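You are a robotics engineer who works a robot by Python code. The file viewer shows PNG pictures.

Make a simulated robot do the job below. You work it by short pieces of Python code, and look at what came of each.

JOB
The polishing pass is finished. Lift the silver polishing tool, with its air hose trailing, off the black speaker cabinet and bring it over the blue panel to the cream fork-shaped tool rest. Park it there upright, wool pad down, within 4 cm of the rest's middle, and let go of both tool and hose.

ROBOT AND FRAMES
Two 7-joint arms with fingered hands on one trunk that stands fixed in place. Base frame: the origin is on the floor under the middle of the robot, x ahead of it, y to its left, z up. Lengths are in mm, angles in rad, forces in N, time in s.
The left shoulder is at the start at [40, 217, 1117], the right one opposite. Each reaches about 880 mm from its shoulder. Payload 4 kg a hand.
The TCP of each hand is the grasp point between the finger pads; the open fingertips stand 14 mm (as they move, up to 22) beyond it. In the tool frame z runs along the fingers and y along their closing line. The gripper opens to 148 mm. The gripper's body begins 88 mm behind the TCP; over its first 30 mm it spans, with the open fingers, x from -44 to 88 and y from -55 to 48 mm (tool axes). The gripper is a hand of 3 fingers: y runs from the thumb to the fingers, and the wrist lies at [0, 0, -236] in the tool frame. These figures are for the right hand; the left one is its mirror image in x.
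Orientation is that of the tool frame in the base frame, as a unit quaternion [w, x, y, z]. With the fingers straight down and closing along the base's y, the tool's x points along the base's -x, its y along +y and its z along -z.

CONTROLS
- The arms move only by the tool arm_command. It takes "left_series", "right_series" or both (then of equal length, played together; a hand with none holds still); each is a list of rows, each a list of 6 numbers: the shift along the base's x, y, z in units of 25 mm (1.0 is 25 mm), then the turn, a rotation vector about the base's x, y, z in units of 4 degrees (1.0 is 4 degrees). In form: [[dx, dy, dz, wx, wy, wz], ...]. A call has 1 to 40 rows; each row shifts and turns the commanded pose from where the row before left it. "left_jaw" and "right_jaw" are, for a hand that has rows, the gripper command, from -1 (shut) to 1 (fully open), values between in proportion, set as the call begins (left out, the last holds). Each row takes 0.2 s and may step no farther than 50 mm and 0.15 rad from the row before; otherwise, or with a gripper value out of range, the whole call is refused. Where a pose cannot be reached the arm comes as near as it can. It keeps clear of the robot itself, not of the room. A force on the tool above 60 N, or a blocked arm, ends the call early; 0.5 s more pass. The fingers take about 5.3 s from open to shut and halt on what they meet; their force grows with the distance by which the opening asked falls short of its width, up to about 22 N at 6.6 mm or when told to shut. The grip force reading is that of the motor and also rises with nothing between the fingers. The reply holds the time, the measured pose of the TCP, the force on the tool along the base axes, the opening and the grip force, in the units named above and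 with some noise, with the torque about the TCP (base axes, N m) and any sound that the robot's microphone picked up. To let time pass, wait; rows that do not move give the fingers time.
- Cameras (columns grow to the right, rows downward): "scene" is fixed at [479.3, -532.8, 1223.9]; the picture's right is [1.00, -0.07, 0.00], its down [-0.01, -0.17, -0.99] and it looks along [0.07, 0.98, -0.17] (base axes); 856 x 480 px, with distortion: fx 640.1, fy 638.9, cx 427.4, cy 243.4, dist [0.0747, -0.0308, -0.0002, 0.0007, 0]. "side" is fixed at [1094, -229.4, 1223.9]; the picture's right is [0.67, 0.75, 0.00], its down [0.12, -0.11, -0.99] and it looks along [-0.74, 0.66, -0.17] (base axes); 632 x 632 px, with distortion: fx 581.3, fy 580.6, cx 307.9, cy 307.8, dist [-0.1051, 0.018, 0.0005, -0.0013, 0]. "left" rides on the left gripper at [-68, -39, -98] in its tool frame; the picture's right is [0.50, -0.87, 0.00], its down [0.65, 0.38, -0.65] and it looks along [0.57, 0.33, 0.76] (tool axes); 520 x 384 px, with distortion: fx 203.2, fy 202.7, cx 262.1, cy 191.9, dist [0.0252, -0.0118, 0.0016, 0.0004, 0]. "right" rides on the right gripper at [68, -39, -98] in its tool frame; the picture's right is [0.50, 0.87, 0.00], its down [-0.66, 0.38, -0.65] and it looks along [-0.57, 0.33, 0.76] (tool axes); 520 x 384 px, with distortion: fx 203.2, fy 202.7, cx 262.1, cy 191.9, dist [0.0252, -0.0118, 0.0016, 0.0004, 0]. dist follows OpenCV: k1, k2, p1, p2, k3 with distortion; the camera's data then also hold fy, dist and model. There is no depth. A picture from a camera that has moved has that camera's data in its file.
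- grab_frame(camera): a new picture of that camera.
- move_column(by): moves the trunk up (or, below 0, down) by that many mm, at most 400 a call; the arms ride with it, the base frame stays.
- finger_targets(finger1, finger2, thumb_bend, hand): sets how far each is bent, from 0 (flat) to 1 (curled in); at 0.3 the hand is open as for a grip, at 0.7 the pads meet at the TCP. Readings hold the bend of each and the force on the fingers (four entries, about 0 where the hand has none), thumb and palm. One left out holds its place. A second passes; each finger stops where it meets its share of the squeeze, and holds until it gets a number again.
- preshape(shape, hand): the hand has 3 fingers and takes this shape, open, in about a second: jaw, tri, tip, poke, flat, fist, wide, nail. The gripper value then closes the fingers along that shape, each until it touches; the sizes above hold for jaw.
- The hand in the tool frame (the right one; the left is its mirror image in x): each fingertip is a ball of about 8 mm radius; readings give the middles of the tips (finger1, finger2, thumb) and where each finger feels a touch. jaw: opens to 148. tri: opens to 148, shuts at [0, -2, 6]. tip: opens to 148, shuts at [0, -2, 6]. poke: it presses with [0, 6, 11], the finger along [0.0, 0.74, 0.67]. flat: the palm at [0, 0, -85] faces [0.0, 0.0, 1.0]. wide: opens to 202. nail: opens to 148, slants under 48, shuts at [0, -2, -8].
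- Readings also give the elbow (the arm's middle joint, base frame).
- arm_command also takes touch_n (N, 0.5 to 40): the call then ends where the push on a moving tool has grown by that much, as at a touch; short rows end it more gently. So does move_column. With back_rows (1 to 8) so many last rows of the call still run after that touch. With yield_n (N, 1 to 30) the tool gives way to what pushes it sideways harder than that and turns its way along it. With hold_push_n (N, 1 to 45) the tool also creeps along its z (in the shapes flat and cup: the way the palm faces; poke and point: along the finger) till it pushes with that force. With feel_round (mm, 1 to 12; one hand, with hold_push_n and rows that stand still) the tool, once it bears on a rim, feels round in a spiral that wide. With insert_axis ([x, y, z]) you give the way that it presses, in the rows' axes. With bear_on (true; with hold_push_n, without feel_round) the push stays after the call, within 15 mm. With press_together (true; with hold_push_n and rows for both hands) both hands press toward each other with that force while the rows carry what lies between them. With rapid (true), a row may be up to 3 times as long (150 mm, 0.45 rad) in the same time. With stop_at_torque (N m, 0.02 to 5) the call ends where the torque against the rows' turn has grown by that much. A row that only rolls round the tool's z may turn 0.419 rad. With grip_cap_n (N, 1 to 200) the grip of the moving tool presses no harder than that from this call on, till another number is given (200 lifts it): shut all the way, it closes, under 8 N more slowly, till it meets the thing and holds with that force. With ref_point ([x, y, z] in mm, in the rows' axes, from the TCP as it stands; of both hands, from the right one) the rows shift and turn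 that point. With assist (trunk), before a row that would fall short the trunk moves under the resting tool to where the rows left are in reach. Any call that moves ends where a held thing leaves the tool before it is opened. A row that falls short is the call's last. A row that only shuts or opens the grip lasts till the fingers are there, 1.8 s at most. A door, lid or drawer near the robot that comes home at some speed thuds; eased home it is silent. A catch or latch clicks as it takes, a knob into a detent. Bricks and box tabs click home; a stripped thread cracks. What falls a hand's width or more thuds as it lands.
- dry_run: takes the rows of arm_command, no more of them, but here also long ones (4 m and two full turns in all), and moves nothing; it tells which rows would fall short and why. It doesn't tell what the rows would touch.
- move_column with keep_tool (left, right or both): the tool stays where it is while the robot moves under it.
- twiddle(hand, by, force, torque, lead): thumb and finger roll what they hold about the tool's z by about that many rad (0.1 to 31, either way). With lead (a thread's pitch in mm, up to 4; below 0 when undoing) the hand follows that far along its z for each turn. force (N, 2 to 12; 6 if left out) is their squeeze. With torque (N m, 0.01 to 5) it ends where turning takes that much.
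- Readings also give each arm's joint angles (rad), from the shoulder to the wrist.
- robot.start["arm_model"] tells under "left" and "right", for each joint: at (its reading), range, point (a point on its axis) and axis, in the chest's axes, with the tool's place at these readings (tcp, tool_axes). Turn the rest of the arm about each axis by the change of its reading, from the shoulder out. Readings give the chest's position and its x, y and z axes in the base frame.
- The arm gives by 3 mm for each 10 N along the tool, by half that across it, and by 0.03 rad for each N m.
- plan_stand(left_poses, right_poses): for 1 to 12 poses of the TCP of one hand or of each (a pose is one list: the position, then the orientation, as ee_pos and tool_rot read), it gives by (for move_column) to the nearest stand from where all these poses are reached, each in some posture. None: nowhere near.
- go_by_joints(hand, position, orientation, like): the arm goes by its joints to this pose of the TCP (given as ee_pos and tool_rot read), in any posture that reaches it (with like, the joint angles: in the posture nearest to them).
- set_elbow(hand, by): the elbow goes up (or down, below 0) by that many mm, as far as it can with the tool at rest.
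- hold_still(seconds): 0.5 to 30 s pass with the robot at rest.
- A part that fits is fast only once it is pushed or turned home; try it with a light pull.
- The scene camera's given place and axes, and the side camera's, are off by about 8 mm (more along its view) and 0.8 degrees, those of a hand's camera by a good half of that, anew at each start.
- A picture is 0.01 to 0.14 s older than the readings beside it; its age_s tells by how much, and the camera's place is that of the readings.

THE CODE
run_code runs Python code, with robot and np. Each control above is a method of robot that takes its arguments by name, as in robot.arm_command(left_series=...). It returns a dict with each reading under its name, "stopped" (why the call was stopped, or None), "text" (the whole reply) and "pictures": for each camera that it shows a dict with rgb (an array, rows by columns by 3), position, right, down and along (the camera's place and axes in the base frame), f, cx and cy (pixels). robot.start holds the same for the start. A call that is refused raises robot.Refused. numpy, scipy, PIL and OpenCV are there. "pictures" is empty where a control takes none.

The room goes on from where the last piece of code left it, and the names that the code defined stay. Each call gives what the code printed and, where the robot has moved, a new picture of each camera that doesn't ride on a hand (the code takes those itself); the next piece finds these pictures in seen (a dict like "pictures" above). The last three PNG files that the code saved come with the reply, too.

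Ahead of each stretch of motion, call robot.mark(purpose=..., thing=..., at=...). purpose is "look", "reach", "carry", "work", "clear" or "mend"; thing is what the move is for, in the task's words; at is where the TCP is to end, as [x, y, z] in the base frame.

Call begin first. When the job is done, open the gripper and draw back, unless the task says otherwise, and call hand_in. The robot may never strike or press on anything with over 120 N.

Request:
begin()

```text
The code runs in /workdir/runs/start0.
time: 0.0
left_ee_pos: [163.7, 589.7, 1187.2]
left_tool_rot: [-0.001, 0.0, 1.0, -0.001]
left_force: [0.0, 0.9, 0.3]
left_torque: [-0.02, -0.04, -0.02]
left_grip_width: 148.1
left_gripper_force: 0.2
left_shape: jaw
left_bend: [0.3, 0.3, 0.3]
left_finger forces: [0.1, 0.0, 0.0, 0.1, 0.0, 0.1]
left_fingertips: [[-70.5, 40.8, 6.8], [71.1, 41.0, 6.3], [0.2, -82.4, 6.4]]
left_joint angles: [2.25, 0.318, 1.009, 1.597, 0.084, 2.269, 1.707]
left_elbow: [294.5, 356.2, 1344.2]
right_ee_pos: [382.1, 27.8, 1151.4]
right_tool_rot: [0.0, 0.0, 1.0, 0.0]
right_force: [1.0, 0.3, -0.1]
right_torque: [-0.03, -0.04, -0.03]
right_grip_width: 147.9
right_gripper_force: 0.0
right_shape: jaw
right_bend: [0.3, 0.3, 0.3]
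right_finger forces: [0.0, 0.0, 0.1, 0.0, 0.0, 0.1]
right_fingertips: [[71.4, 41.0, 6.0], [-70.8, 41.1, 5.9], [0.7, -82.1, 5.7]]
right_joint angles: [2.154, 0.157, -1.438, 1.597, -1.747, 2.183, 2.339]
right_elbow: [344.1, -248.0, 1323.5]
trunk travel left (down, up): [-288.0, 218.0]
chest position: [4.0, 2.5, 1117.0]
chest axes: [[1.0, 0.0004, -0.0037], [-0.0004, 1.0, -0.0017], [0.0037, 0.0017, 1.0]]
at 0 s; pictures: scene, side
```

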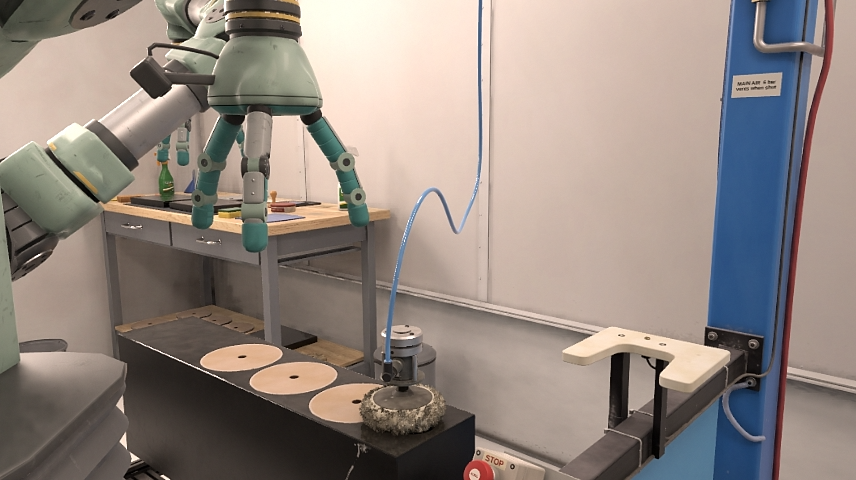

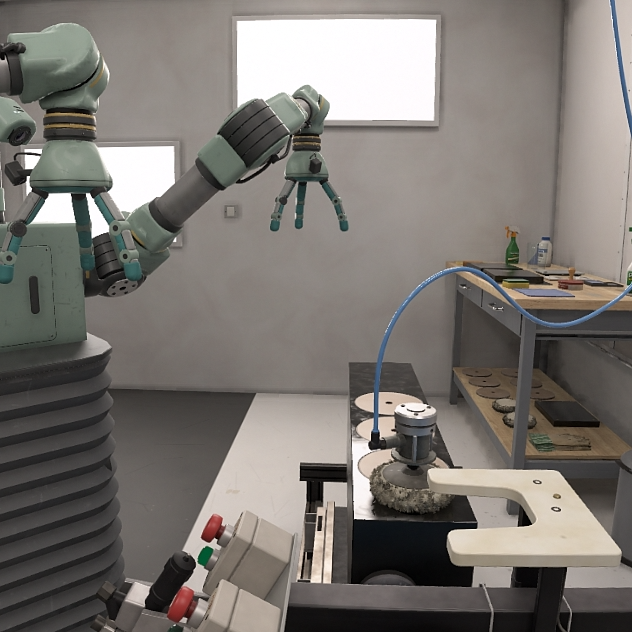

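```python
import numpy as np, cv2
from PIL import Image
print(robot.start.keys())
P={}
for c in ['scene','side','left','right']:
    r=robot.grab_frame(camera=c)
    p=r['pictures'][c]; P[c]=p
    print(c,{k:v for k,v in p.items() if k!='rgb'})
    Image.fromarray(p['rgb']).save(f'{c}0.png')
def crop(img,box,s,name):
    im=Image.fromarray(img).crop(box); im=im.resize((im.width*s,im.height*s),Image.BICUBIC); im.save(name)
crop(P['left']['rgb'],(0,0,520,384),2,'a.png')
crop(P['right']['rgb'],(0,0,520,384),2,'b.png')
crop(P['scene']['rgb'],(0,0,856,480),2,'c.png')
print(robot.start['arm_model'])
```

```text
dict_keys(['stopped', 'text', 'time', 'left_ee_pos', 'left_tool_rot', 'left_force', 'left_torque', 'left_grip_width', 'left_gripper_force', 'left_shape', 'left_bend', 'left_finger forces', 'left_fingertips', 'left_joint angles', 'left_elbow', 'right_ee_pos', 'right_tool_rot', 'right_force', 'right_torque', 'right_grip_width', 'right_gripper_force', 'right_shape', 'right_bend', 'right_finger forces', 'right_fingertips', 'right_joint angles', 'right_elbow', 'trunk travel left (down, up)', 'chest position', 'chest axes', 'pictures', 'arm_model'])
scene {'position': array([ 479.3, -532.8, 1223.9]), 'right': array([ 0.9978, -0.0666,  0.    ]), 'down': array([-0.0115, -0.1718, -0.9851]), 'along': array([ 0.0656,  0.9829, -0.1722]), 'f': 640.1, 'cx': 427.4, 'cy': 243.4, 'fy': 638.9, 'dist': array([ 0.0747, -0.0308, -0.0002,  0.0007,  0.    ]), 'model': 'radial', 'age_s': 0.125}
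side {'position': array([1094. , -229.4, 1223.9]), 'right': array([0.6665, 0.7455, 0.    ]), 'down': array([ 0.1241, -0.1109, -0.9861]), 'along': array([-0.7351,  0.6572, -0.1664]), 'f': 581.3, 'cx': 307.9, 'cy': 307.8, 'fy': 580.6, 'dist': array([-0.1051,  0.018 ,  0.0005, -0.0013,  0.    ]), 'model': 'radial', 'age_s': 0.08}
left {'position': array([ 232.2,  549.7, 1283.8]), 'right': array([-0.4998, -0.8661,  0.001 ]), 'down': array([-0.6538,  0.3781,  0.6554]), 'along': array([-0.568 ,  0.3269, -0.7554]), 'f': 203.2, 'cx': 262.1, 'cy': 191.9, 'fy': 202.7, 'dist': array([ 0.0252, -0.0118,  0.0016,  0.0004,  0.    ]), 'model': 'radial', 'age_s': 0.051}
right {'position': array([ 315. ,  -12.6, 1249.4]), 'right': array([-0.4996,  0.8663,  0.0014]), 'down': array([0.6568, 0.3777, 0.6526]), 'along': array([ 0.5648,  0.3268, -0.7577]), 'f': 203.2, 'cx': 262.1, 'cy': 191.9, 'fy': 202.7, 'dist': array([ 0.0252, -0.0118,  0.0016,  0.0004,  0.    ]), 'model': 'radial', 'age_s': 0.031}
{'left': {'at': [2.25008, 0.31817, 1.00845, 1.59785, 0.08308, 2.26963, 1.70623], 'range': [[-1.15192, 2.96706], [-0.40143, 2.56563], [-2.56563, 2.56563], [0.03491, 2.51327], [-2.86234, 2.86234], [-2.86234, 2.86234], [-3.00197, 3.00197]], 'point': [[35.9, 144.5, 1.2], [35.9, 214.7, 1.3], [116.6, 248.8, 67.1], [288.6, 352.7, 227.9], [260.4, 433.3, 266.7], [154.4, 583.4, 310.5], [154.7, 583.5, 255.5]], 'axis': [[0.0, -1.0, -0.0017], [-0.6311, -0.0013, 0.7757], [-0.7367, -0.3118, -0.6], [-0.4046, -0.5077, 0.7606], [0.5615, -0.7944, -0.2316], [-0.1201, -0.8594, 0.497], [-0.0052, -0.0029, 1.0]], 'slides': [False, False, False, False, False, False, False], 'tcp': [155.6, 584.1, 74.8], 'tool_axes': [[-1.0, 0.0007, -0.0052], [0.0006, 1.0, 0.0029], [0.0052, 0.0029, -1.0]]}, 'right': {'at': [2.15409, 0.15743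, -1.43763, 1.59628, -1.74655, 2.18358, 2.33892], 'range': [[-1.15192, 2.96706], [-0.40143, 2.56563], [-2.56563, 2.56563], [0.03491, 2.51327], [-2.86234, 2.86234], [-2.86234, 2.86234], [-3.00197, 3.00197]], 'point': [[35.9, -148.3, 0.7], [35.9, -218.5, 0.6], [126.0, -235.7, 60.5], [337.9, -246.6, 206.2], [365.7, -163.3, 239.2], [372.3, 22.2, 274.0], [372.6, 22.4, 219.0]], 'axis': [[0.0, -1.0, -0.0017], [0.5538, 0.0014, -0.8326], [0.8223, -0.1576, 0.5467], [-0.5662, -0.1325, 0.8135], [0.0348, 0.9823, 0.1842], [-0.599, 0.6244, -0.5013], [0.005, 0.003, -1.0]], 'slides': [False, False, False, False, False, False, False], 'tcp': [373.5, 23.0, 38.3], 'tool_axes': [[-1.0, 0.0002, -0.005], [0.0001, 1.0, 0.003], [0.005, 0.003, -1.0]]}}
at 0 s; pictures: a.png, b.png, c.png
```

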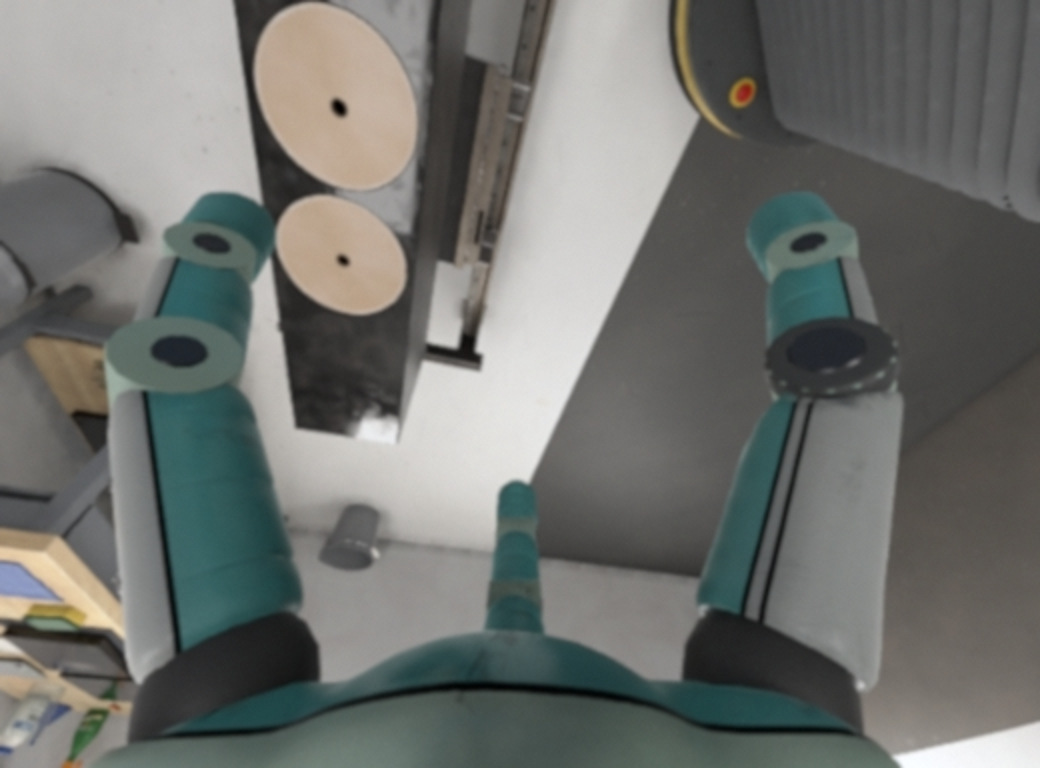

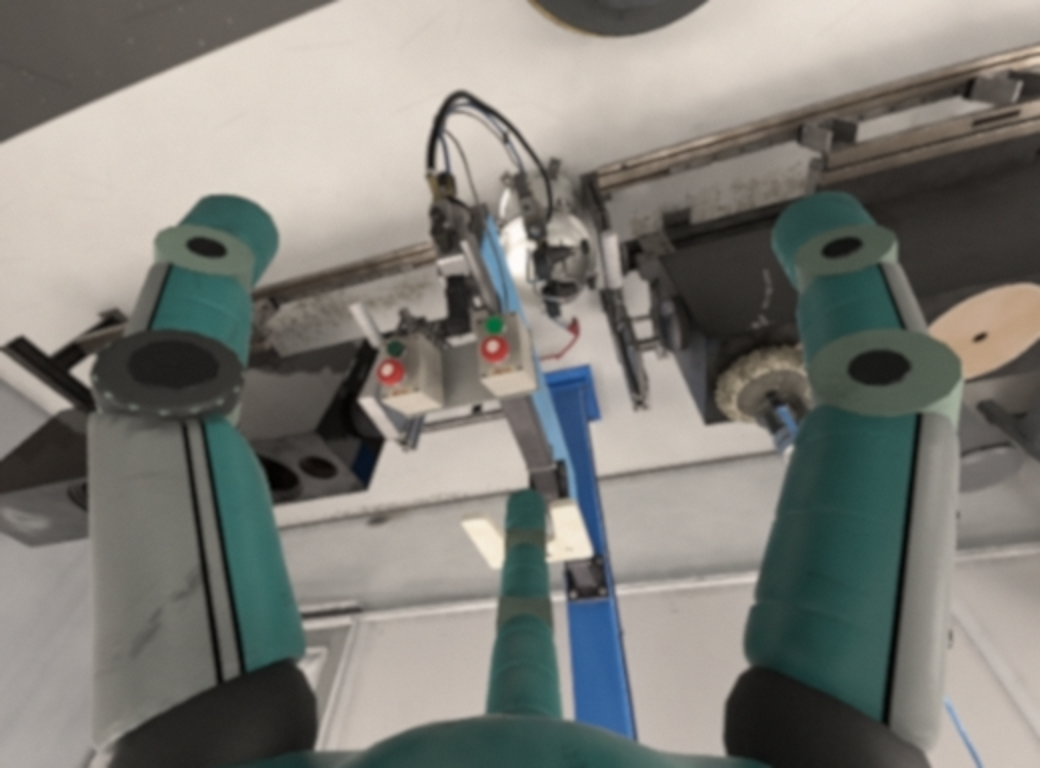

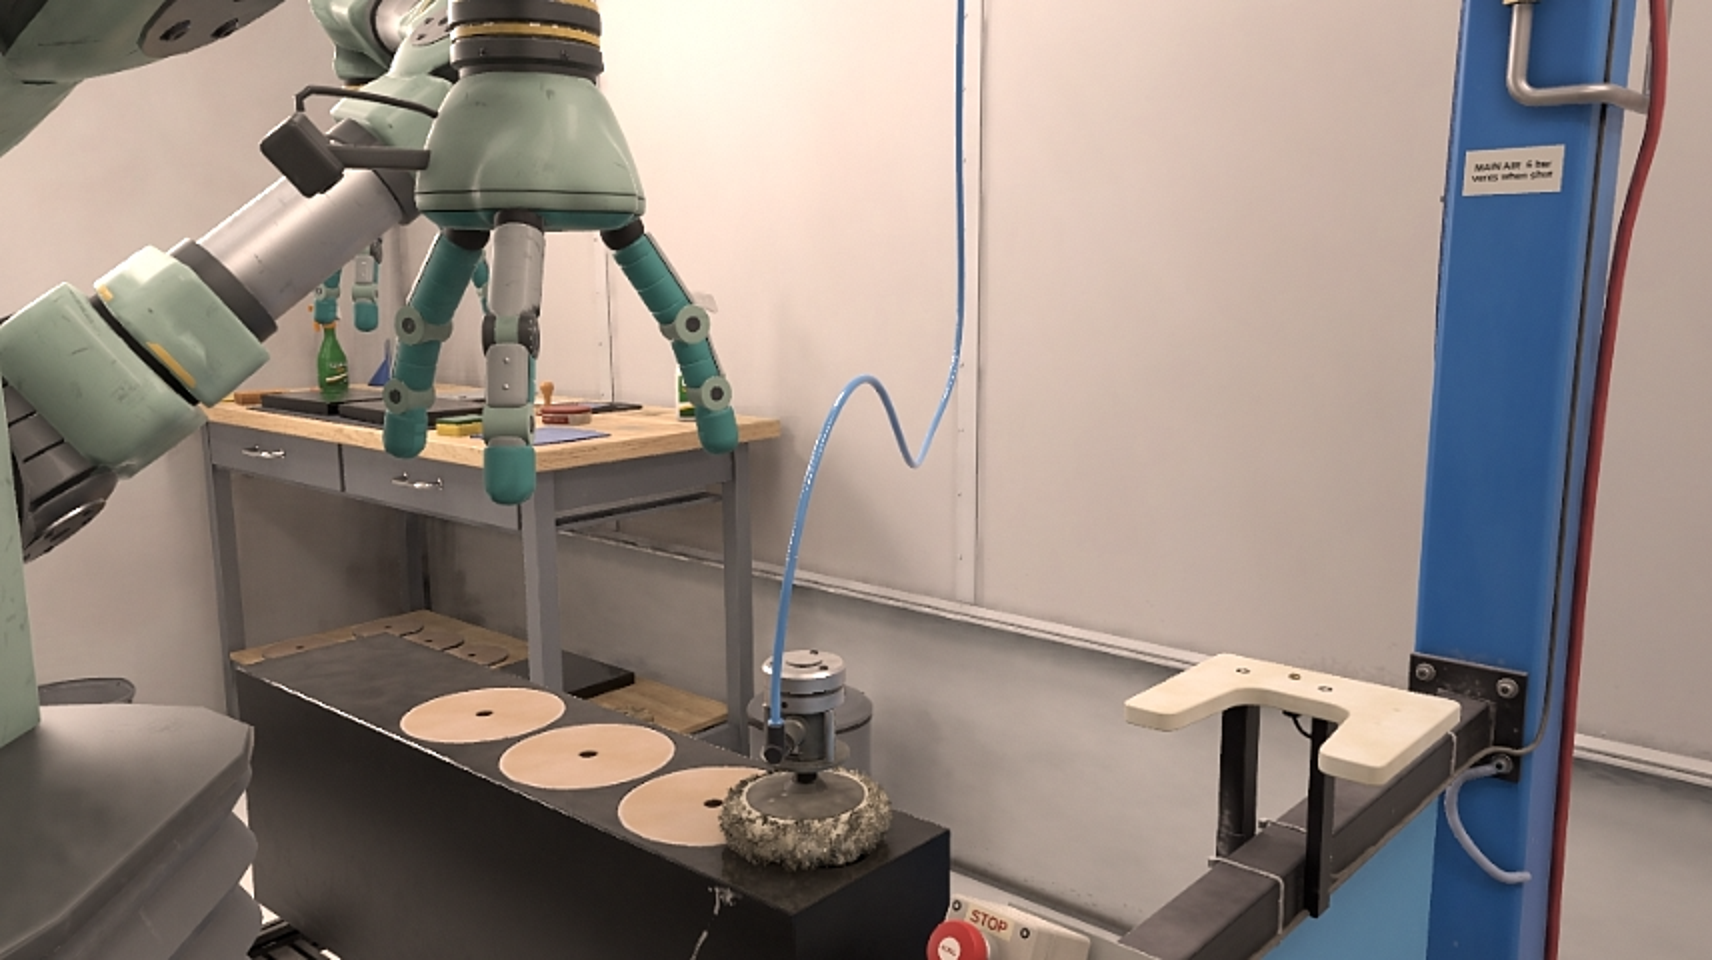

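```python
def cropg(img,box,s,name,step=10):
    im=np.array(Image.fromarray(img).crop(box).resize(((box[2]-box[0])*s,(box[3]-box[1])*s),Image.BICUBIC))
    im=np.ascontiguousarray(im)
    for x in range((box[0]//step+1)*step,box[2],step):
        X=int((x-box[0]+0.5)*s); cv2.line(im,(X,0),(X,8),(255,255,0),1); 
        if x%(2*step)==0: cv2.putText(im,str(x),(X-12,22),0,0.4,(255,0,0),1)
    for y in range((box[1]//step+1)*step,box[3],step):
        Y=int((y-box[1]+0.5)*s); cv2.line(im,(0,Y),(8,Y),(255,255,0),1); 
        if y%(2*step)==0: cv2.putText(im,str(y),(10,Y+4),0,0.4,(255,0,0),1)
    Image.fromarray(im).save(name)
cropg(P['scene']['rgb'],(340,310,480,450),7,'a.png')
cropg(P['side']['rgb'],(345,385,485,525),7,'b.png')
cropg(P['right']['rgb'],(330,150,430,250),8,'c.png')
```

```text
at 0 s; pictures: a.png, b.png, c.png
```

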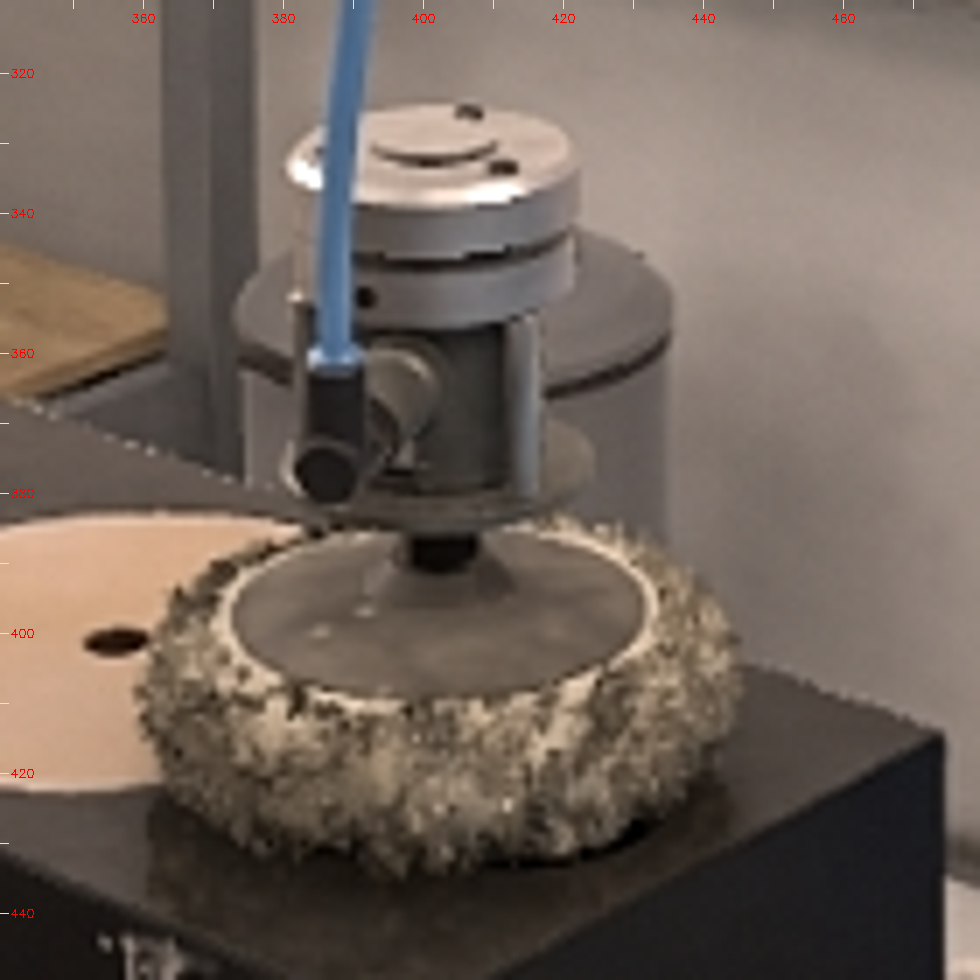

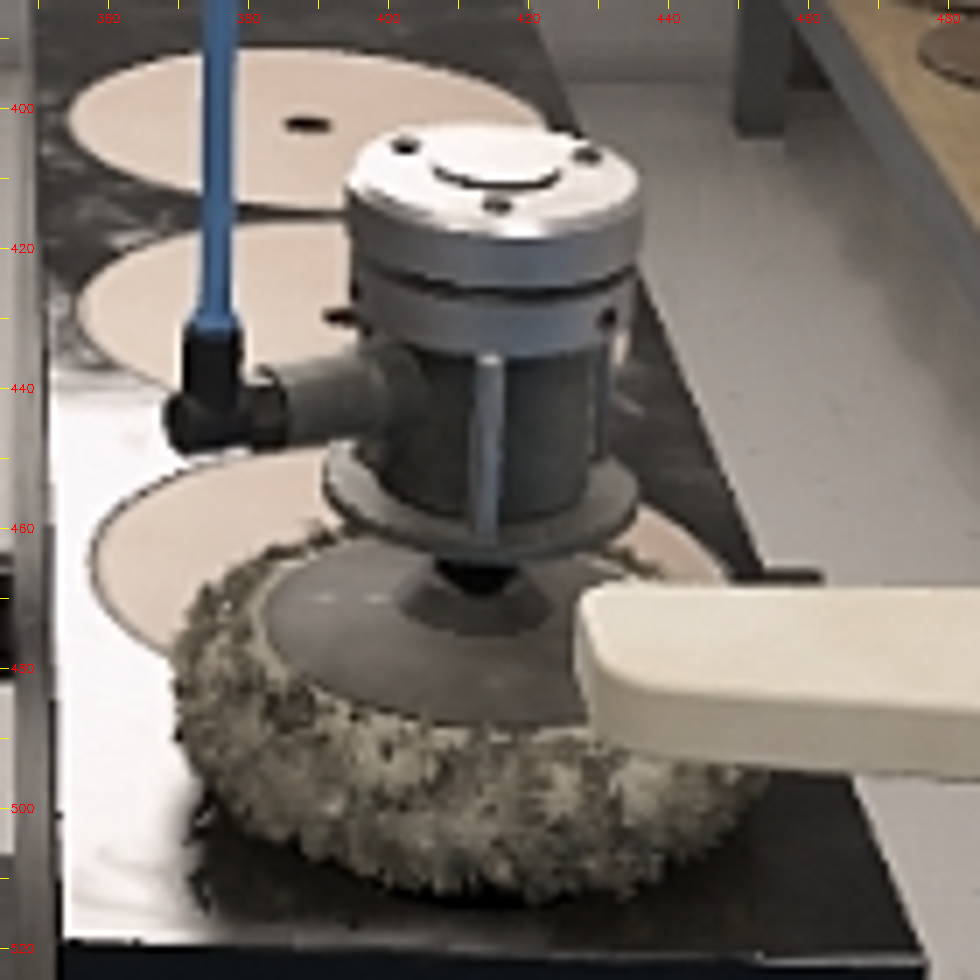

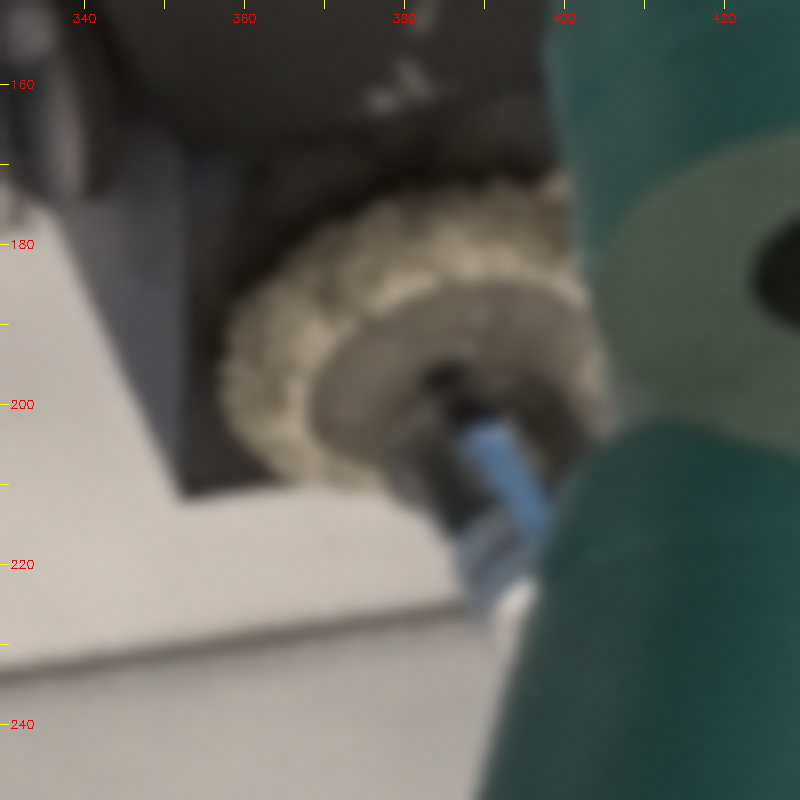

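```python
cropg(P['scene']['rgb'],(550,310,780,480),5,'a.png')
cropg(P['side']['rgb'],(415,452,632,632),5,'b.png')
cropg(P['right']['rgb'],(210,210,330,310),8,'c.png')
```

```text
at 0 s; pictures: a.png, b.png, c.png
```

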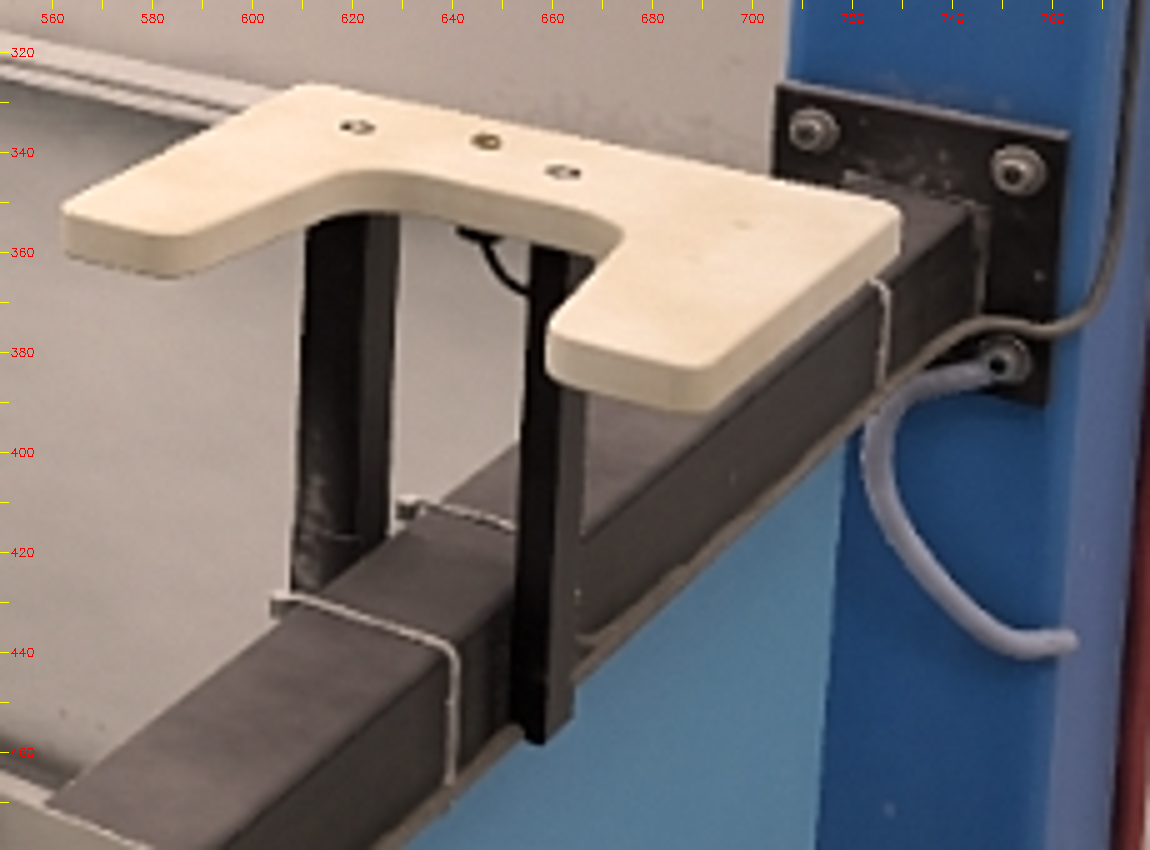

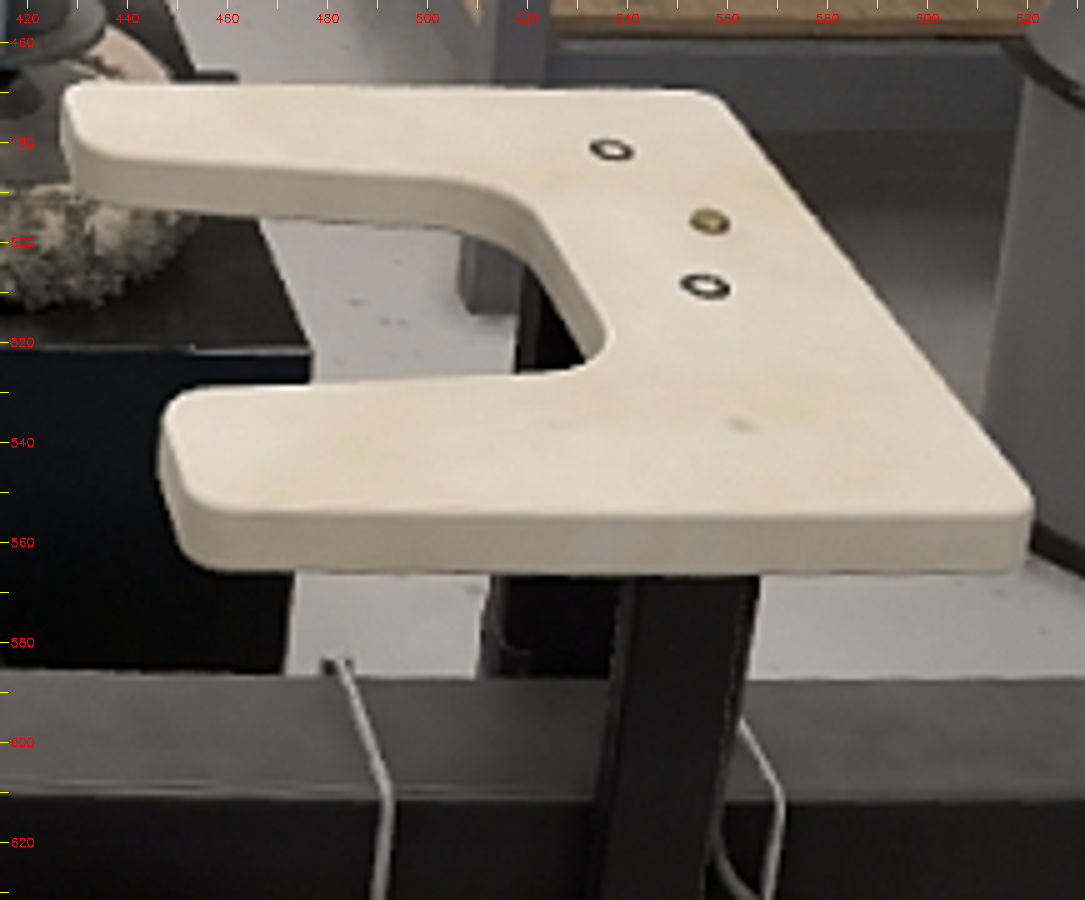

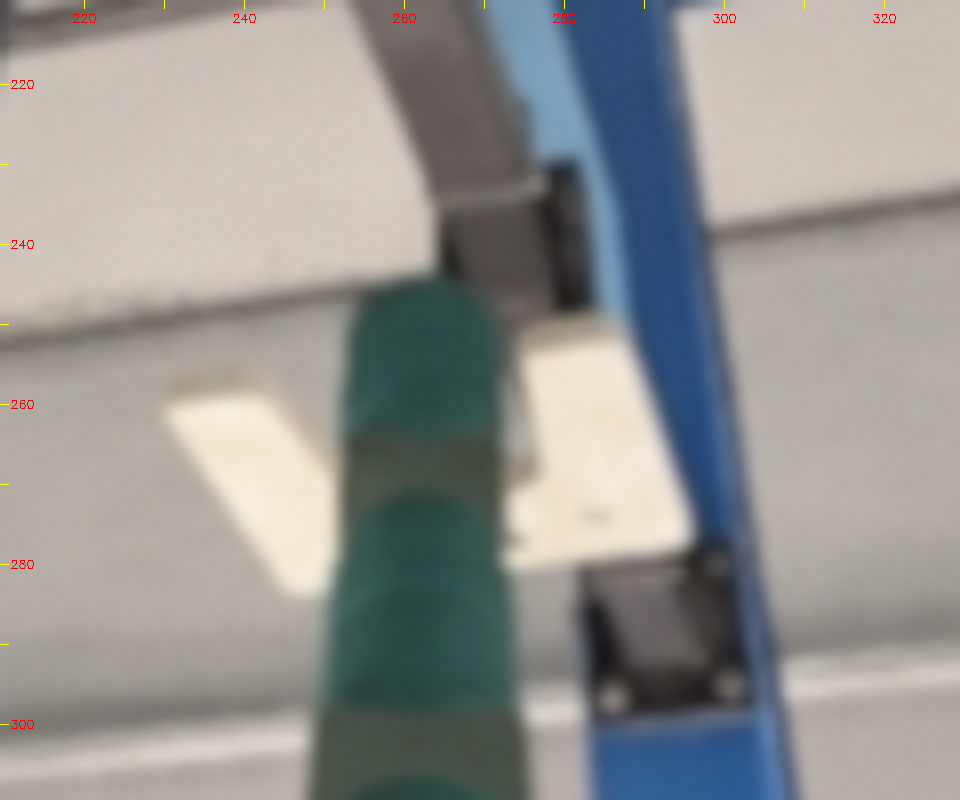

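```python
from scipy.spatial.transform import Rotation as Rot
def Kd(p): return np.array([[p['f'],0,p['cx']],[0,p['fy'],p['cy']],[0,0,1.]]), np.array(p['dist'],float)
def Rc(p):
    R=np.array([p['right'],p['down'],p['along']]); u,s,vt=np.linalg.svd(R); return u@vt
def ray(p,uv):
    K,d=Kd(p); n=cv2.undistortPoints(np.array([[uv]],float),K,d)[0,0]
    v=Rc(p).T@np.array([n[0],n[1],1]); return np.array(p['position'],float),v/np.linalg.norm(v)
def proj(p,X):
    K,d=Kd(p); X=np.atleast_2d(X).astype(float); Y=(X-p['position'])@Rc(p).T
    return cv2.projectPoints(Y,np.zeros(3),np.zeros(3),K,d)[0][:,0]
def tri(obs):
    A=np.zeros((3,3));b=np.zeros(3);rs=[]
    for p,uv in obs:
        o,v=ray(p,uv);M=np.eye(3)-np.outer(v,v);A+=M;b+=M@o;rs.append((o,M))
    X=np.linalg.solve(A,b); return X,[round(float(np.linalg.norm(M@(X-o))),1) for o,M in rs]
def onz(p,uv,z):
    o,v=ray(p,uv); return o+v*(z-o[2])/v[2]
def qR(q): return Rot.from_quat([q[1],q[2],q[3],q[0]]).as_matrix()
np.set_printoptions(precision=1,suppress=True)
S,D,RH=P['scene'],P['side'],P['right']
pts={'cap':((401,329.5),(415,408.5)),'elbow top':((387,360.5),(375,430.5)),'screw1':((621,335),(537,481.5)),'screw2':((646.7,337.7),(556.5,495.7)),'screw3':((662,344),(555.7,508.7)),'smudge':((698,354.3),(563,536.5)),'cabcorner':((474,414.5),(477,521.5)),'hole1':((242,356.5),(388.5,402.3)),'hole2':((294,377),(393.5,429.8)),'spindle':((402,388),(412.5,466)),'tie':((606,430),(482,585))}
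for k,(a,b) in pts.items(): print(k,*tri([(S,a),(D,b)]))
print(tri([(S,(698,354.3)),(D,(563,536.5)),(RH,(284,274))]))
print(tri([(S,(474,414.5)),(D,(477,521.5)),(RH,(352,212))]))
st=robot.start
for h in ['left','right']:
    T=np.array(st[h+'_fingertips'])@qR(st[h+'_tool_rot']).T+st[h+'_ee_pos']
    print(h,T,proj(S,T),proj(D,T))
cropg(S['rgb'],(140,120,390,270),5,'a.png')
cropg(D['rgb'],(0,190,170,300),6,'b.png')
cropg(D['rgb'],(255,170,365,250),8,'c.png')
```

```text
cap [504.8 546.  883.9] [1.6, 1.6]
elbow top [479.7 471.2 855.9] [2.0, 2.0]
screw1 [823.7 356.5 927.3] [0.6, 0.6]
screw2 [854.9 339.5 928. ] [1.0, 1.0]
screw3 [866.2 314.1 927. ] [1.0, 1.0]
smudge [895.  268.9 927.3] [1.4, 1.4]
cabcorner [636.  554.3 718.8] [1.5, 1.5]
hole1 [150.4 897.2 721.4] [5.2, 5.2]
hole2 [286.4 755.6 722.9] [4.2, 4.2]
spindle [505.7 544.4 777.2] [1.8, 1.8]
tie [791.2 311.5 801.3] [1.1, 1.1]
(array([886.6, 356.7, 895.2]), [48.1, 28.6, 42.1])
(array([633.4, 561.3, 715.1]), [4.0, 1.8, 2.7])
left [[ 234.2  630.5 1180.2]
 [  92.6  630.7 1181. ]
 [ 163.5  507.3 1181. ]] [[244.6 156.1]
 [160.7 155.4]
 [181.  158.4]] [[340.6 231.4]
 [296.3 229.3]
 [272.9 231.5]]
right [[ 310.7   68.8 1145.4]
 [ 452.9   68.9 1145.5]
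 [ 381.4  -54.3 1145.7]] [[201.  217.2]
 [356.9 216. ]
 [252.9 237.9]] [[ 89.  269.3]
 [134.3 278. ]
 [  8.8 281.3]]
at 0 s; pictures: a.png, b.png, c.png
```

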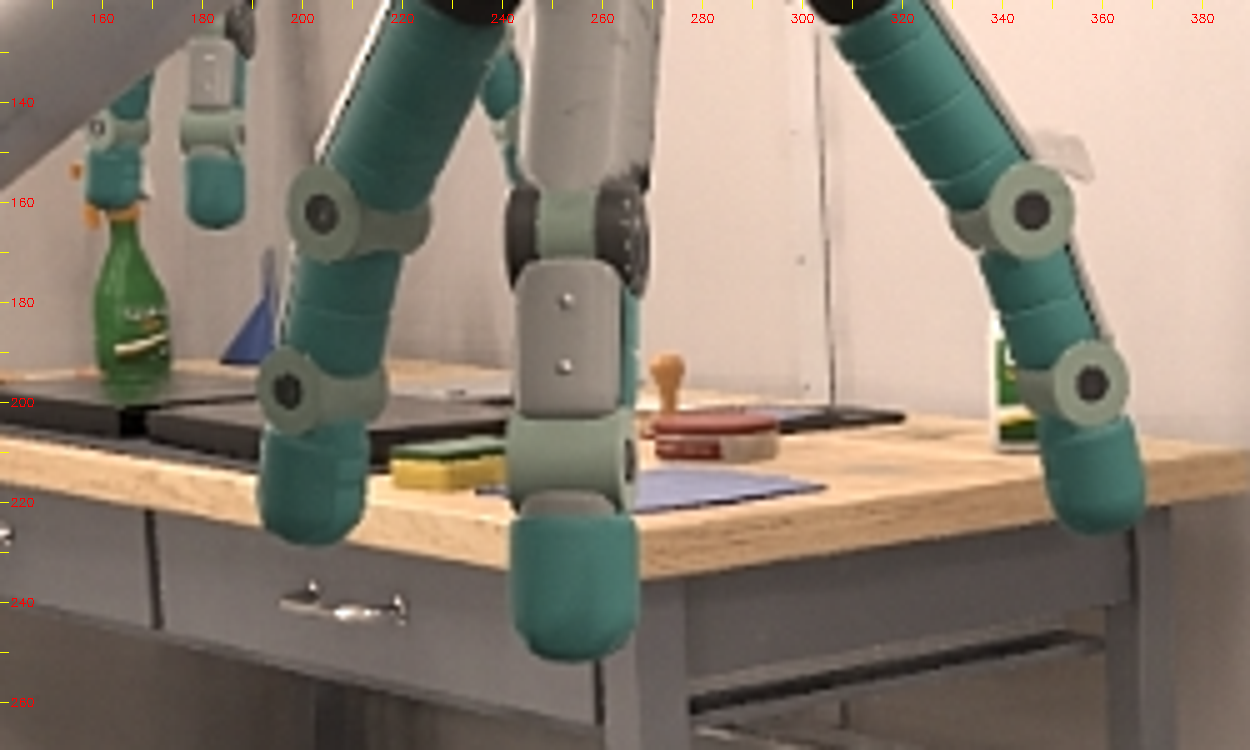

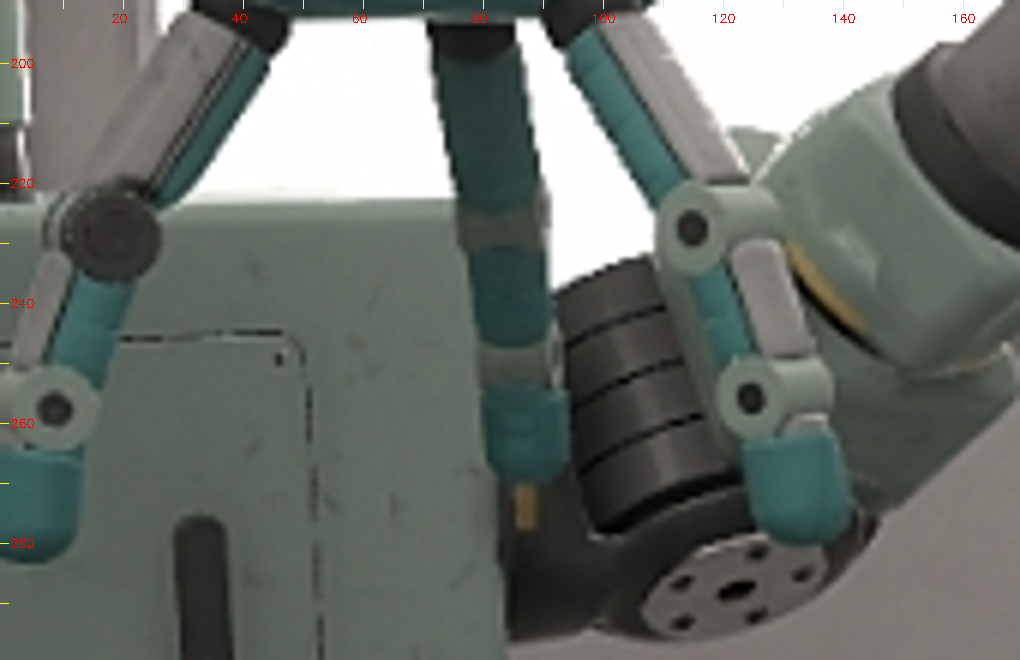

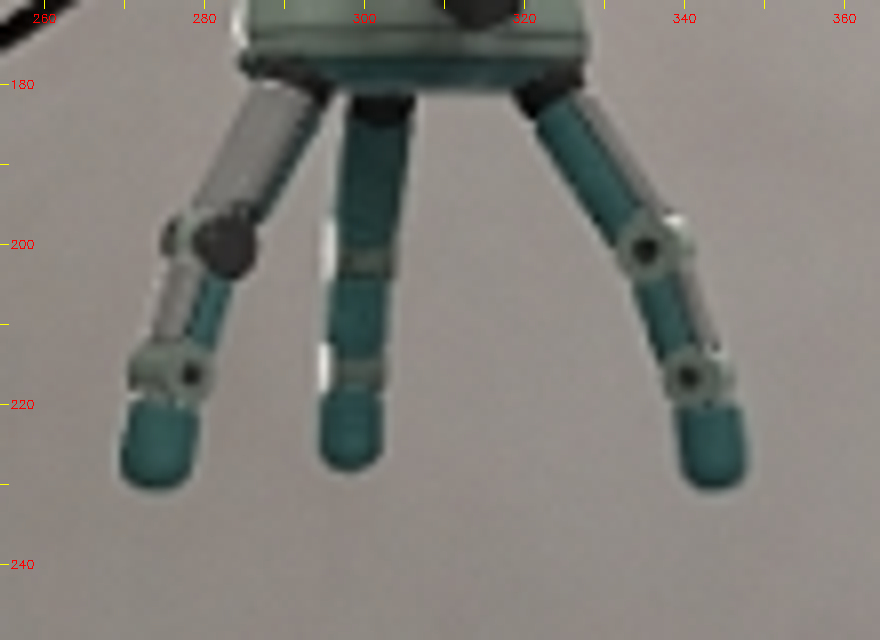

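```python
from scipy.optimize import least_squares
LH=P['left']
def tips(st,h): return np.array(st[h+'_fingertips'])@qR(st[h+'_tool_rot']).T+st[h+'_ee_pos']
TR,TL=tips(st,'right'),tips(st,'left')
cams={'S':S,'D':D,'R':RH,'L':LH}
known=[('S',TR[0],(202,220)),('S',TR[1],(358.7,218)),('S',TR[2],(254.3,241.3)),('S',TL[1],(162.3,156.8)),('S',TL[2],(182.5,160.5)),
('D',TR[0],(87,264)),('D',TR[1],(133,273.4)),('D',TR[2],(4.7,276.2)),('D',TL[0],(343.7,227.1)),('D',TL[1],(298.2,224.9)),('D',TL[2],(274.1,227))]
feat={k:{'S':a,'D':b} for k,(a,b) in pts.items()}
feat['screw1']['R']=(284,274); feat['screw2']['R']=(274,277); feat['cabcorner']['R']=(352,212); feat['elbow top']['R']=(390,203.5)
feat['hole1']['L']=(171.2,129.8); feat['hole2']['L']=(169.3,53.2); feat['hole2']['R']=(490,168)
def adj(p,x):
    q=dict(p); R=Rc(p)@Rot.from_rotvec(x[3:6]).as_matrix().T
    q['position']=p['position']+x[:3]; q['right'],q['down'],q['along']=R; return q
def ba(cams,known,feat):
    cn=list(cams); fn=list(feat)
    X0=np.concatenate([tri([(cams[c],uv) for c,uv in feat[f].items()])[0] for f in fn])
    def res(x,det=False):
        C={c:adj(cams[c],x[6*i:6*i+6]) for i,c in enumerate(cn)}; r=[]
        for i,c in enumerate(cn):
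            s=1 if c in 'SD' else 0.6
            r+=list(x[6*i:6*i+3]/(6*s))+list(x[6*i+3:6*i+6]/(0.01*s))
        for c,X,uv in known: r+=list((proj(C[c],X)[0]-uv)/0.8)
        Xs=x[6*len(cn):].reshape(-1,3)
        for f,X in zip(fn,Xs):
            for c,uv in feat[f].items():
                e=proj(C[c],X)[0]-uv; r+=list(e/0.7)
            if det: print(f,X,{c:proj(C[c],X)[0]-uv for c,uv in feat[f].items()})
        return (C,dict(zip(fn,Xs))) if det else np.array(r)
    s=least_squares(res,np.concatenate([np.zeros(6*len(cn)),X0]),loss='soft_l1',x_scale=np.concatenate([np.tile([1,1,1,.002,.002,.002],len(cn)),np.ones(len(X0))]))
    print(s.cost,[(c,s.x[6*i:6*i+3],np.degrees(s.x[6*i+3:6*i+6])) for i,c in enumerate(cn)])
    return res(s.x,True)
C,F=ba(cams,known,feat)
S2,D2=C['S'],C['D']
zr=np.mean([F[k][2] for k in ['screw1','screw2','screw3','smudge']])
def ortho(p,z,x0,x1,y0,y1,s):
    xs=np.arange(x0,x1,1/s);ys=np.arange(y1,y0,-1/s);XX,YY=np.meshgrid(xs,ys)
    uv=proj(p,np.c_[XX.ravel(),YY.ravel(),np.full(XX.size,z)]).reshape(*XX.shape,2).astype(np.float32)
    im=cv2.remap(p['rgb'],uv[...,0],uv[...,1],cv2.INTER_CUBIC)
    for x in range(x0,x1,20):
        for y in range(y0,y1,20): cv2.circle(im,(int((x-x0)*s),int((y1-y)*s)),1,(255,0,0),-1)
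    for x in range(x0,x1,40): cv2.putText(im,str(x),(int((x-x0)*s)-12,12),0,0.4,(255,0,0),1)
    for y in range(y0,y1,40): cv2.putText(im,str(y),(0,int((y1-y)*s)+4),0,0.4,(255,0,0),1)
    return im
Image.fromarray(np.hstack([ortho(p,zr,660,980,140,460,2.5) for p in (S2,D2)])).save('a.png')
```

```text
7.873285328190558 [('S', array([0.5, 2.1, 1.9]), array([-0. ,  0.3,  0.1])), ('D', array([-11.7,   8.2,   0. ]), array([ 0. , -0.6,  0.1])), ('R', array([ 0.9,  1.3, -1.3]), array([-0.3, -0.2, -0.1])), ('L', array([-1. , -1. , -0.3]), array([-0.1,  0.1,  0. ]))]
cap [500.7 545.7 883.3] {'S': array([0.1, 0.3]), 'D': array([ 0. , -0.3])}
elbow top [476.  471.5 855. ] {'S': array([0.2, 0.3]), 'D': array([-0.2,  0. ]), 'R': array([0.4, 0.4])}
screw1 [818.2 355.  928.6] {'S': array([-0.1, -0.1]), 'D': array([ 0., -0.]), 'R': array([-0.1, -0.1])}
screw2 [849.1 337.8 929.5] {'S': array([ 0., -0.]), 'D': array([-0., -0.]), 'R': array([ 0. , -0.1])}
screw3 [860.3 312.7 928.5] {'S': array([-0. , -0.1]), 'D': array([-0.,  0.])}
smudge [889.  267.9 929. ] {'S': array([0., 0.]), 'D': array([ 0., -0.])}
cabcorner [631.1 555.9 718.3] {'S': array([ 0.1, -0.4]), 'D': array([-0.2,  0.6]), 'R': array([0.4, 0.2])}
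hole1 [143.9 901.2 717.7] {'S': array([ 0. , -0.1]), 'D': array([-0.1,  0.1]), 'L': array([-0.,  0.])}
hole2 [278.2 764.9 718.5] {'S': array([-0.7, -0.5]), 'D': array([ 0.7, -0.1]), 'L': array([ 0.1, -0. ]), 'R': array([-0.8, -0.4])}
spindle [501.1 546.4 776. ] {'S': array([0., 0.]), 'D': array([ 0., -0.])}
tie [786.2 313.1 801.9] {'S': array([0.1, 0.3]), 'D': array([ 0. , -0.2])}
at 0 s; pictures: a.png
```

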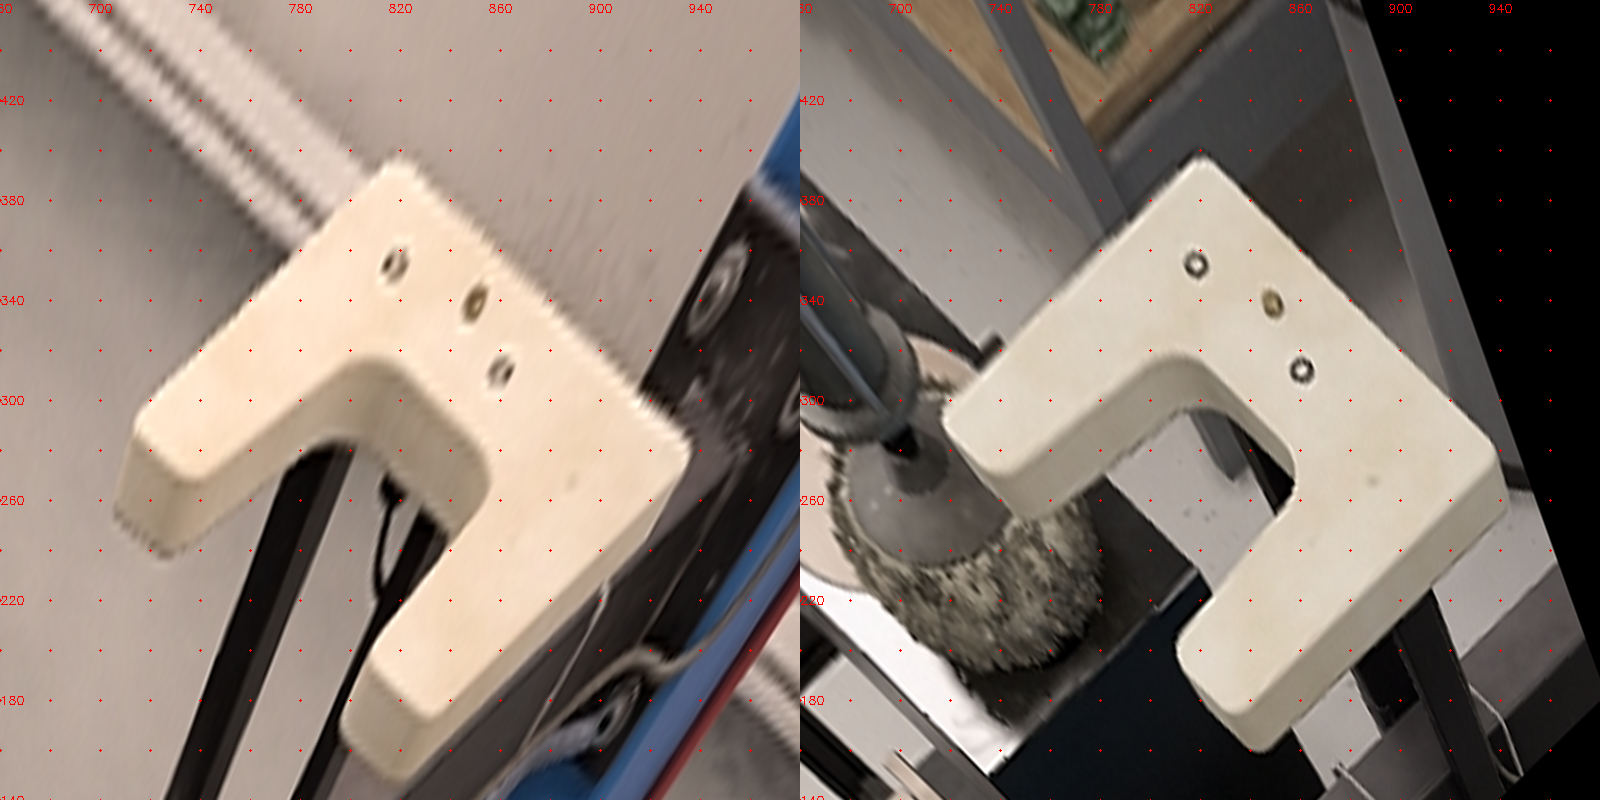

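```python
ax=np.array([500.9,546.0])
def circ(c,r,z,n=72):
    t=np.linspace(0,2*np.pi,n); return np.c_[c[0]+r*np.cos(t),c[1]+r*np.sin(t),np.full(n,z)]
def overlay(p,box,s,curves,img=None):
    im=np.ascontiguousarray(np.array(Image.fromarray(p['rgb'] if img is None else img).crop(box).resize(((box[2]-box[0])*s,(box[3]-box[1])*s),Image.BICUBIC)))
    cols=[(255,0,0),(0,255,0),(255,255,0),(0,255,255),(255,0,255)]
    for i,c in enumerate(curves):
        for u in (proj(p,c)-box[:2]+0.5)*s:
            if np.all(np.abs(u)<1e4): cv2.circle(im,(int(u[0]),int(u[1])),1,cols[i%5],-1)
    return im
prof=[(36.5,880),(36.5,866),(35,846),(39,795),(53,762),(75,740),(62,718.5)]
cur=[circ(ax,r,z) for r,z in prof]
Image.fromarray(np.hstack([overlay(S2,(350,310,455,445),7,cur),overlay(D2,(360,390,465,525),7,cur)])).save('a.png')
hs=np.array([(388,350),(390,320),(394,290),(400,260),(408,228),(418,203),(426,193),(433,189.5),(441,196),(448,213),(453,227),(457,232.5),(462,226),(470,205),(478,180),(480,150),(480,100),(480,50),(480,0)],float)
hd=np.array([(375,425),(376,395),(379,362),(388,330),(403,305),(425,283),(445,272),(462,269),(480,274),(500,290),(520,310),(540,322),(560,325),(580,321),(605,307),(630,290)],float)
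def dens(a,n=20): return np.vstack([np.linspace(a[i],a[i+1],n,endpoint=False) for i in range(len(a)-1)])
HS=dens(hs,8); j0=0; hose=[]
for u in hd:
    c=[(tri([(S2,HS[j]),(D2,u)]),j) for j in range(j0,min(j0+16,len(HS)))]
    (X,e),j0=min(c,key=lambda t:t[0][1][0]); print(u,HS[j0],X,e); hose.append(X)
for u in [(631,135),(622,65),(612,0)]:
    c=[(tri([(S2,h),(D2,u)])) for h in HS[100:]]; print(u,min(c,key=lambda t:t[1][0]))
print('stop',tri([(S2,(478,473)),(D2,(212,528)),(C['R'],(247,173.5))]))
```

```text
[375. 425.] [388. 350.] [478.3 469.5 870.1] [3.8, 3.8]
[376. 395.] [389.8 323.8] [481.1 465.7 919.6] [0.2, 0.2]
[379. 362.] [394. 290.] [488.6 461.7 977.1] [0.8, 0.8]
[388. 330.] [401. 256.] [ 500.6  467.1 1030.9] [0.6, 0.6]
[403. 305.] [408. 228.] [ 513.   486.9 1071.5] [0.5, 0.5]
[425. 283.] [416.8 206.1] [ 528.8  520.2 1104.1] [0.7, 0.7]
[445. 272.] [426. 193.] [ 546.1  548.6 1122. ] [0.1, 0.1]
[462. 269.] [433.  189.5] [ 559.9  575.3 1125.9] [0.3, 0.3]
[480. 274.] [437.  192.8] [ 569.8  613.7 1116.3] [0.1, 0.1]
[500. 290.] [444.5 204.5] [ 586.8  651.3 1089.5] [1.0, 1.0]
[520. 310.] [451.1 221.8] [ 603.4  693.8 1051.8] [0.1, 0.1]
[540. 322.] [455.5 230.4] [ 617.4  743.9 1026.6] [0.1, 0.1]
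[560. 325.] [456.5 231.8] [ 626.4  807.4 1013.9] [0.1, 0.1]
[580. 321.] [461.4 226.8] [ 642.6  857.6 1017.2] [0.4, 0.4]
[605. 307.] [467.  212.9] [ 663.1  922.3 1039.6] [0.3, 0.3]
[630. 290.] [473.  195.6] [ 685.6  987.1 1071.2] [1.2, 1.2]
(631, 135) (array([ 688.8,  914.3, 1360.1]), [2.0, 2.0])
(622, 65) (array([ 681.1,  872. , 1479.4]), [0.3, 0.3])
(612, 0) (array([ 683.9,  780. , 1512.7]), [51.6, 51.6])
stop (array([571. ,  93.2, 867.4]), [1.2, 1.0, 0.4])
at 0 s; pictures: a.png
```

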